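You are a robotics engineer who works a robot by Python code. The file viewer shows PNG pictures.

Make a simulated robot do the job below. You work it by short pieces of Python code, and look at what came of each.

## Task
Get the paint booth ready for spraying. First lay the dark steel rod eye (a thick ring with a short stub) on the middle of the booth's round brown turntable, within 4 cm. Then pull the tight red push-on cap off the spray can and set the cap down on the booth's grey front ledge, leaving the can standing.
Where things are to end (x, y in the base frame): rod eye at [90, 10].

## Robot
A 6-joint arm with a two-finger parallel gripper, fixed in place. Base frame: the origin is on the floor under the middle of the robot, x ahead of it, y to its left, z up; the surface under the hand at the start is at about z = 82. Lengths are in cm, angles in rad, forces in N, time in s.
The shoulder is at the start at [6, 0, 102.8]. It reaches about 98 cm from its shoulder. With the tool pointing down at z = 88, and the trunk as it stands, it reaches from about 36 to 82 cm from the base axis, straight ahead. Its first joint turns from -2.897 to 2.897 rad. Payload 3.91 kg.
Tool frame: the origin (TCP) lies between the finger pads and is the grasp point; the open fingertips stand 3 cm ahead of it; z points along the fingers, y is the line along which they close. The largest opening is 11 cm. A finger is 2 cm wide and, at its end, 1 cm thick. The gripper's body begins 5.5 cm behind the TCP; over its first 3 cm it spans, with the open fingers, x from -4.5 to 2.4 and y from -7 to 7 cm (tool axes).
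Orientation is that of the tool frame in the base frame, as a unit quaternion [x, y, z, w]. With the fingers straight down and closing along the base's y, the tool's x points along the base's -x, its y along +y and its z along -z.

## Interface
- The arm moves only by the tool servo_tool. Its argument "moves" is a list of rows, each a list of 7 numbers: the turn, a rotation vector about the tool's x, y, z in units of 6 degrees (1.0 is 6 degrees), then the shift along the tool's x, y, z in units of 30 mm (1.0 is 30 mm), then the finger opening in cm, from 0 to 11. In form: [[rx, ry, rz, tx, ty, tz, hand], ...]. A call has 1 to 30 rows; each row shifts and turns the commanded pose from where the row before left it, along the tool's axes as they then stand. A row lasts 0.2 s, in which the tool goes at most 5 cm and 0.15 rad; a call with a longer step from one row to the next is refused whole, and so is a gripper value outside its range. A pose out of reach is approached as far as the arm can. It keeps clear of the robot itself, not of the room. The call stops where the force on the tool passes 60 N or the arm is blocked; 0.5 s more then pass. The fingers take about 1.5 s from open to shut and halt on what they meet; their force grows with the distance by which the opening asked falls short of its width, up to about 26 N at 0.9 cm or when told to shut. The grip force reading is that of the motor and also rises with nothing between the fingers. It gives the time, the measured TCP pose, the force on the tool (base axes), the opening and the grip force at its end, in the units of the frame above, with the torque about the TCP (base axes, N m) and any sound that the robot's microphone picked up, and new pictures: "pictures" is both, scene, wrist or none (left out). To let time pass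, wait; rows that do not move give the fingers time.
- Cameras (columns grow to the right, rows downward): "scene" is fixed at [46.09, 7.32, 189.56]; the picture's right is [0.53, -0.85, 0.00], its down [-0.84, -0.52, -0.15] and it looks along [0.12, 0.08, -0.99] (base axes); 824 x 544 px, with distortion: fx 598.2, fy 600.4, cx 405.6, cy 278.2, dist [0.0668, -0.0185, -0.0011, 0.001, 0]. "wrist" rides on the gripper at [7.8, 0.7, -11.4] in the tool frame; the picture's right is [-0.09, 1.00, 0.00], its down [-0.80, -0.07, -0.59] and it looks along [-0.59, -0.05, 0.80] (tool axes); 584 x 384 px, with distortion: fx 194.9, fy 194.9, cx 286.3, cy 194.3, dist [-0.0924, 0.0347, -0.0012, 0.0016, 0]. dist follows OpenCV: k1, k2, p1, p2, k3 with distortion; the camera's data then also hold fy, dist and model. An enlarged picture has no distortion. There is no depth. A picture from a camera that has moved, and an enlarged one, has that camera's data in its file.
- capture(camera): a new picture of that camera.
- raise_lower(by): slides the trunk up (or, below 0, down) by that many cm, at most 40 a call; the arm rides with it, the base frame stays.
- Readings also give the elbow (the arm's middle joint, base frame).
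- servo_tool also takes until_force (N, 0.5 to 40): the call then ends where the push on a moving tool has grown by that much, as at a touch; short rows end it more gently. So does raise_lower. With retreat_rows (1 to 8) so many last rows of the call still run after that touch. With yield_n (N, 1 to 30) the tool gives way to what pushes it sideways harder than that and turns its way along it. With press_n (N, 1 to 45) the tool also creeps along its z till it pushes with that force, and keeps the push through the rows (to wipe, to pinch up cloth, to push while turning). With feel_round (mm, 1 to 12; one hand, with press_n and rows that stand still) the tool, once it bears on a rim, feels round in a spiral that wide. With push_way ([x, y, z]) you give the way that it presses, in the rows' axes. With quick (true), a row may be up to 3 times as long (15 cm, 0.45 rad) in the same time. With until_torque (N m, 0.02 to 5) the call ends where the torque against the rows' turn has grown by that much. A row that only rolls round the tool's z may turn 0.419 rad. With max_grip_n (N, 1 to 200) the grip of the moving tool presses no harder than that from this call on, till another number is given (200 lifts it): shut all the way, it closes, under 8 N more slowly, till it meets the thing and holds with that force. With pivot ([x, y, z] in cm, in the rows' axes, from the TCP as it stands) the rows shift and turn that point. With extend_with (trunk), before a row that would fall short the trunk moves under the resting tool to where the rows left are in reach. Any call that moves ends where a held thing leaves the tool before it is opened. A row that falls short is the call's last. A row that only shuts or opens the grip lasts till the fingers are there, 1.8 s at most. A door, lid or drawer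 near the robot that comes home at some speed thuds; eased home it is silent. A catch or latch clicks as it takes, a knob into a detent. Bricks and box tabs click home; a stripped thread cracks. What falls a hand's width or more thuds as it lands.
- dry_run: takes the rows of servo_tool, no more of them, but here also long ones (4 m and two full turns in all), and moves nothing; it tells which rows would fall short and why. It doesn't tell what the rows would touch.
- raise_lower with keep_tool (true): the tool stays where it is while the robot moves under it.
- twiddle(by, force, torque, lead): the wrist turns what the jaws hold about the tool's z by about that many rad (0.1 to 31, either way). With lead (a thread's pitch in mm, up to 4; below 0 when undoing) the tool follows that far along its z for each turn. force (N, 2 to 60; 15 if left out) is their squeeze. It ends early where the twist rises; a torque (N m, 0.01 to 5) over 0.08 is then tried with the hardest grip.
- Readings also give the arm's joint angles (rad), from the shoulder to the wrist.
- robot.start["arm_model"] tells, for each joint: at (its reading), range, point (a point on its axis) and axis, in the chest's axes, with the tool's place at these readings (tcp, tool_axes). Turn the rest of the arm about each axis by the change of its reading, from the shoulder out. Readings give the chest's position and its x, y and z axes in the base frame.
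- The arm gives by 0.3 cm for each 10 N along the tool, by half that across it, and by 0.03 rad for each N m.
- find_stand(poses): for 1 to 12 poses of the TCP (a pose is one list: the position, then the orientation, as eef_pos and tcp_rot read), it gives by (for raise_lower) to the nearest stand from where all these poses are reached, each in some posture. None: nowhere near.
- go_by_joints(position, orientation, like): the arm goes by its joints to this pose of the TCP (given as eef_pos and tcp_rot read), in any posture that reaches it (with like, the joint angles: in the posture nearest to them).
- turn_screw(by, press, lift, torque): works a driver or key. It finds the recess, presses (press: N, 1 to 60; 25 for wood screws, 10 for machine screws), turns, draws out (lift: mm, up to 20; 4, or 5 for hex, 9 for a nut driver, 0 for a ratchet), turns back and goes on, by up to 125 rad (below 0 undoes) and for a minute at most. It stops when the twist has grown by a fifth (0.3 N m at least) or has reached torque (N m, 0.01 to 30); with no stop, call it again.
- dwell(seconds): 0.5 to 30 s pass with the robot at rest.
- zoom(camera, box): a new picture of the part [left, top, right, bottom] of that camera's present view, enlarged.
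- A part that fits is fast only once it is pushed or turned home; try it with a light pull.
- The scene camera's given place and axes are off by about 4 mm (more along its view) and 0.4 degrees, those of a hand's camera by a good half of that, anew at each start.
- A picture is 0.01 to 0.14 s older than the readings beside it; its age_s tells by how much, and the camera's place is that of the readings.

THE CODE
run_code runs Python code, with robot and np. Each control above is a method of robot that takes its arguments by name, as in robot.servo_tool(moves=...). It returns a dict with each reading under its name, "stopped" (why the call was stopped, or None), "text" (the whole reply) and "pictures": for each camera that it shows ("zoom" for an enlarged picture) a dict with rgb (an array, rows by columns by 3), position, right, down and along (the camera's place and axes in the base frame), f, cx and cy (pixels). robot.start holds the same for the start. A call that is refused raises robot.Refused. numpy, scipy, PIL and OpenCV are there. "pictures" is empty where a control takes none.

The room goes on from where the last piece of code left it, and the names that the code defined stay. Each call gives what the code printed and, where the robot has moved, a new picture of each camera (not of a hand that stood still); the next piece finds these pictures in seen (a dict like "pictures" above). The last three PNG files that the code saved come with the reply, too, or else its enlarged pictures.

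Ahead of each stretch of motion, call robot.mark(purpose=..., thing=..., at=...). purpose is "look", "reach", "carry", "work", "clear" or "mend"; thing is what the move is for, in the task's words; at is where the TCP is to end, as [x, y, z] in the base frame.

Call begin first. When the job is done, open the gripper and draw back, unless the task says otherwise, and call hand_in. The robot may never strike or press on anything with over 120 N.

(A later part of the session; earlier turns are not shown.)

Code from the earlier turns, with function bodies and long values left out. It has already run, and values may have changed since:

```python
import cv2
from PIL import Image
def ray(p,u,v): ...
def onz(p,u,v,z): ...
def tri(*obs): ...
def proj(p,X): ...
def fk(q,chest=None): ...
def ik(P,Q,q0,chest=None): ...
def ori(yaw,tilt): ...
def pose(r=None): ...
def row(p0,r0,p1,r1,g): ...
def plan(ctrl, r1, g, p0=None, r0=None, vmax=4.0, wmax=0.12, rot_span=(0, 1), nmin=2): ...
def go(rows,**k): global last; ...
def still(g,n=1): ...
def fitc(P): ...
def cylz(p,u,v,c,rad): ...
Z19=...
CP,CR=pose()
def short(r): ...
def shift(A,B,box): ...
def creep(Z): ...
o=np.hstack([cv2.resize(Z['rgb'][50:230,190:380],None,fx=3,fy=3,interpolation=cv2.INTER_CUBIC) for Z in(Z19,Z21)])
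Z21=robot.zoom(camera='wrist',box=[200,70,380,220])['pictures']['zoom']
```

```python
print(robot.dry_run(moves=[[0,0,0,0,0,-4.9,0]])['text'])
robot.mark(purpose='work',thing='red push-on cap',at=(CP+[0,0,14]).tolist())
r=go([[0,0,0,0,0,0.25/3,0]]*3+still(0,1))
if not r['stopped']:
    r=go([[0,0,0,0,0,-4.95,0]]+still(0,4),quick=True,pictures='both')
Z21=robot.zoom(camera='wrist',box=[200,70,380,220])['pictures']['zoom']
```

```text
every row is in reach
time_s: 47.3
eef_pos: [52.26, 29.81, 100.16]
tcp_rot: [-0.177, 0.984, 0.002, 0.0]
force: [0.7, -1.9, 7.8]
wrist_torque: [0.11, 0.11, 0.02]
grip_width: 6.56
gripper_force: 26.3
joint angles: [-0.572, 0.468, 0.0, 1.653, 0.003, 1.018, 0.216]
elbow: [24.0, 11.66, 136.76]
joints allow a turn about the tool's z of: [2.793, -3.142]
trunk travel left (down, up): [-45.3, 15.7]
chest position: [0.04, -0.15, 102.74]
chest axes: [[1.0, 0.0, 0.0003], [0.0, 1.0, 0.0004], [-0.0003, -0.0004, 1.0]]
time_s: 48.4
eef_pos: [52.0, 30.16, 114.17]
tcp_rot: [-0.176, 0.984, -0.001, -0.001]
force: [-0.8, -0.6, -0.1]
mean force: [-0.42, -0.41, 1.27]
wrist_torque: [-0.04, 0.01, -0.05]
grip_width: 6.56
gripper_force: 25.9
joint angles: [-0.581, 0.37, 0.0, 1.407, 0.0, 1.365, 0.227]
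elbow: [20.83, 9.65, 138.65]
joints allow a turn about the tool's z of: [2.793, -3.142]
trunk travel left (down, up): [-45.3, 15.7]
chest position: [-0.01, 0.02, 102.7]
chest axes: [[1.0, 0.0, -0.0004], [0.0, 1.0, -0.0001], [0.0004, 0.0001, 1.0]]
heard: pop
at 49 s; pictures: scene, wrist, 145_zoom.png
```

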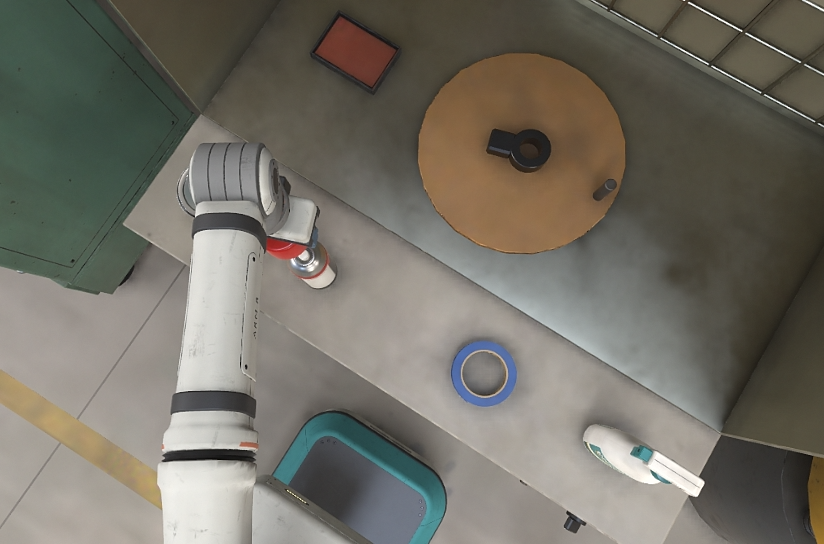

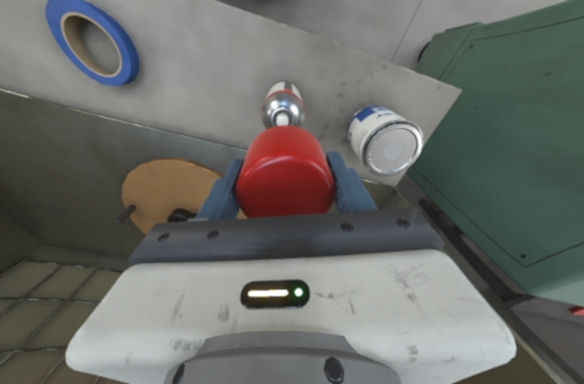

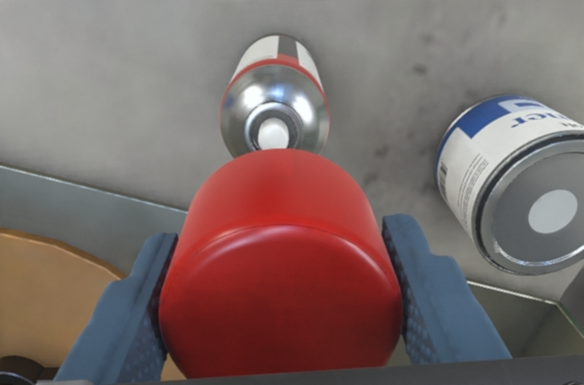

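```python
T=np.array([53,12,87.0]);RS=ori(15,0)
rows=plan([[53,12,114],[53,12,104],T],RS,0,vmax=3.5);d=robot.dry_run(moves=rows)['text'];assert d.startswith('every')
robot.mark(purpose='carry',thing='red push-on cap',at=[53,12,86.0])
r=go(rows)
if not r['stopped']:
    r=go([[0,0,0,0,0,0.2/3,0]]*9,until_force=3,pictures='both')
```

```text
time_s: 51.9
eef_pos: [53.01, 11.69, 87.25]
tcp_rot: [-0.13, 0.992, -0.001, 0.001]
force: [-0.8, 0.3, 0.3]
wrist_torque: [-0.01, 0.01, -0.02]
grip_width: 6.56
gripper_force: 25.9
joint angles: [-0.243, 0.532, 0.0, 1.974, -0.003, 0.635, -0.014]
elbow: [28.68, 5.59, 135.19]
joints allow a turn about the tool's z of: [2.967, -2.967]
trunk travel left (down, up): [-45.3, 15.7]
chest position: [-0.02, -0.0, 102.7]
chest axes: [[1.0, 0.0, -0.0003], [0.0, 1.0, 0.0001], [0.0003, -0.0001, 1.0]]
time_s: 54.6
eef_pos: [53.12, 11.85, 85.49]
tcp_rot: [-0.13, 0.992, -0.001, 0.001]
force: [0.9, 0.0, 0.9]
wrist_torque: [0.08, 0.0, -0.02]
grip_width: 6.56
gripper_force: 25.6
joint angles: [-0.244, 0.567, 0.0, 1.979, -0.002, 0.595, -0.012]
elbow: [29.99, 5.98, 134.48]
joints allow a turn about the tool's z of: [2.967, -2.967]
trunk travel left (down, up): [-45.3, 15.7]
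chest position: [-0.04, 0.01, 102.7]
chest axes: [[1.0, 0.0, -0.0001], [0.0, 1.0, 0.0], [0.0001, 0.0, 1.0]]
stopped in row 9: the force on the tool changed by as much as was asked; the commanded pose now lies on the row's line, as far along as the tool got
at 55 s; pictures: scene, wrist
```

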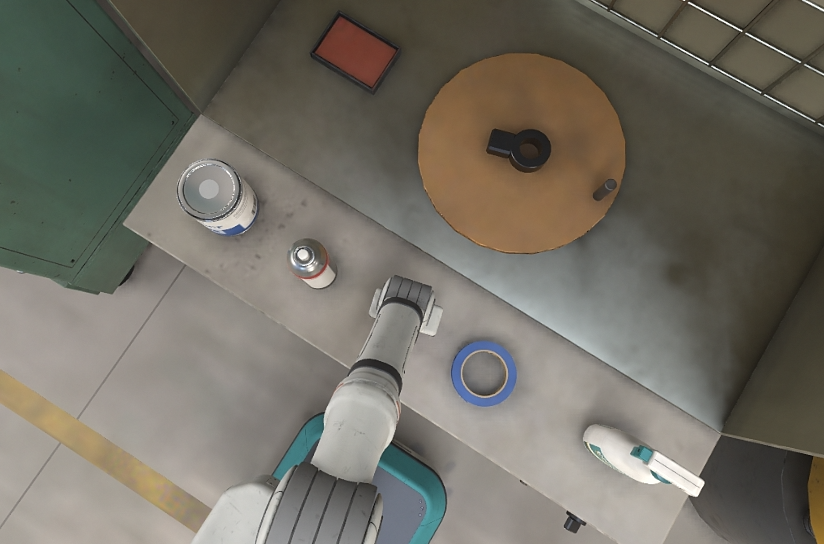

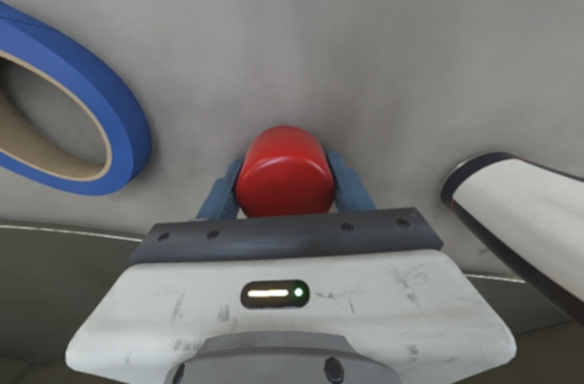

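```python
p,q=pose();E=np.array([46,3,108])
rows=plan([p+[0,0,12],p+[0,0,20],E],q,9.5,vmax=3.5);assert robot.dry_run(moves=rows)['text'].startswith('every')
robot.mark(purpose='clear',thing='red push-on cap',at=E.tolist())
r=go(still(9.5)+rows,pictures='both')
ZA=robot.zoom(camera='scene',box=[260,210,460,360])['pictures']['zoom']
ZB=robot.zoom(camera='wrist',box=[270,60,500,210])['pictures']['zoom']
S=r['pictures']['scene'];print(onz(S,532,148,86.9),onz(S,519,145,86.9))
```

```text
time_s: 58.1
eef_pos: [45.83, 2.75, 108.0]
tcp_rot: [-0.13, 0.992, 0.0, 0.0]
force: [0.3, 0.2, -0.4]
wrist_torque: [0.0, 0.0, -0.01]
grip_width: 9.54
gripper_force: 0.1
joint angles: [-0.07, 0.047, 0.0, 2.012, 0.0, 1.08, -0.188]
elbow: [11.56, 0.92, 142.28]
joints allow a turn about the tool's z of: [3.142, -2.793]
trunk travel left (down, up): [-45.3, 15.7]
chest position: [-0.03, 0.01, 102.7]
chest axes: [[1.0, 0.0, -0.0002], [0.0, 1.0, 0.0], [0.0002, 0.0, 1.0]]
[90.7   8.58 86.9 ] [89.97 10.82 86.9 ]
at 58 s; pictures: scene, wrist, 153_zoom.png, 154_zoom.png
```

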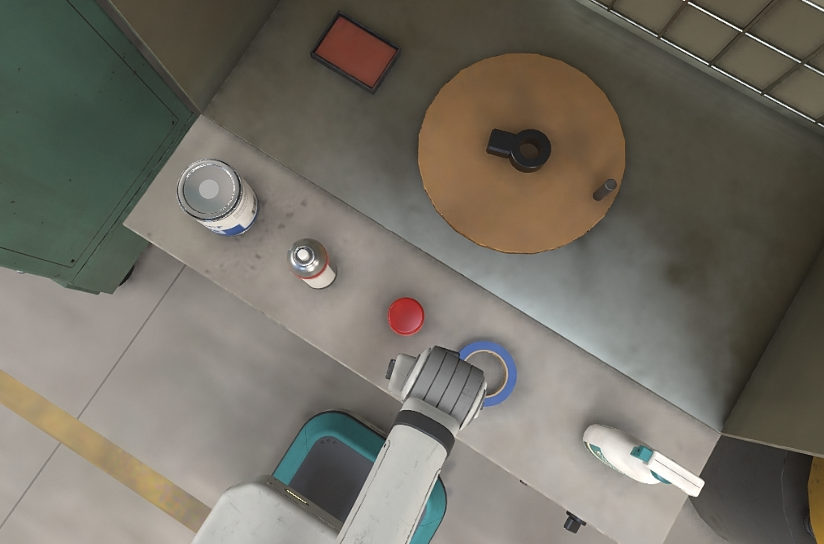

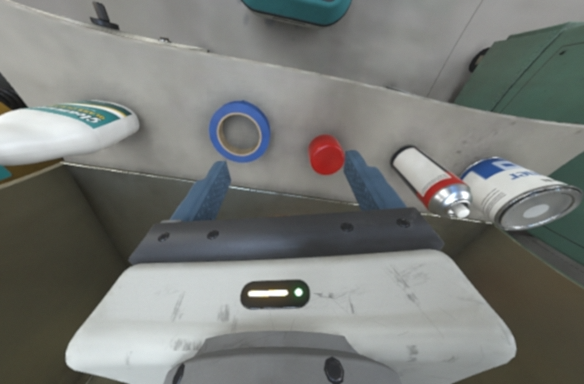

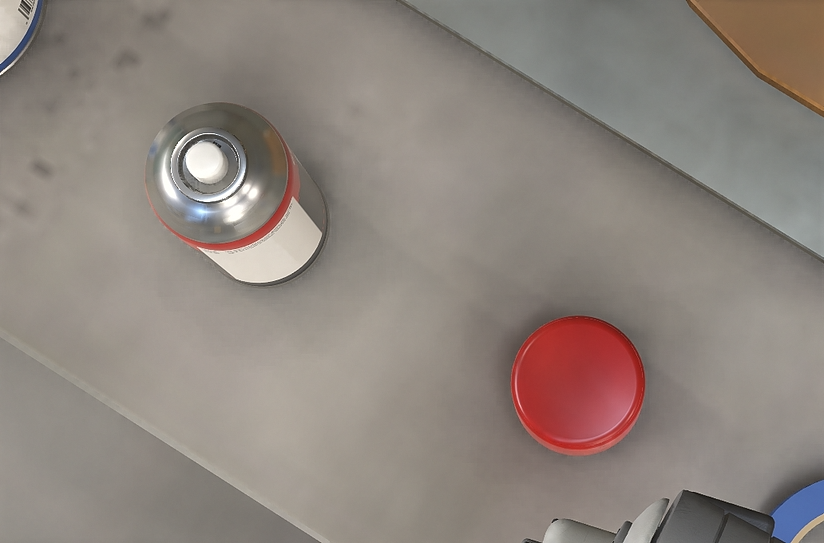

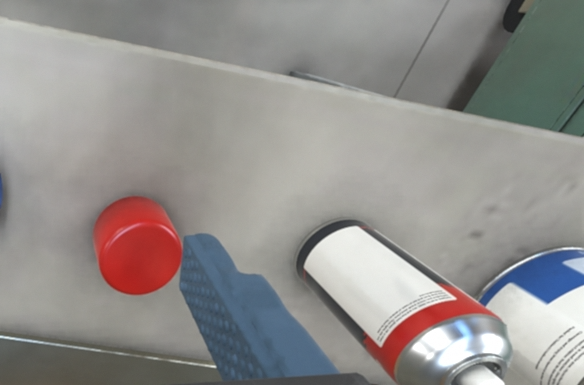

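Request:
hand_in()

```text
Handed in.
```

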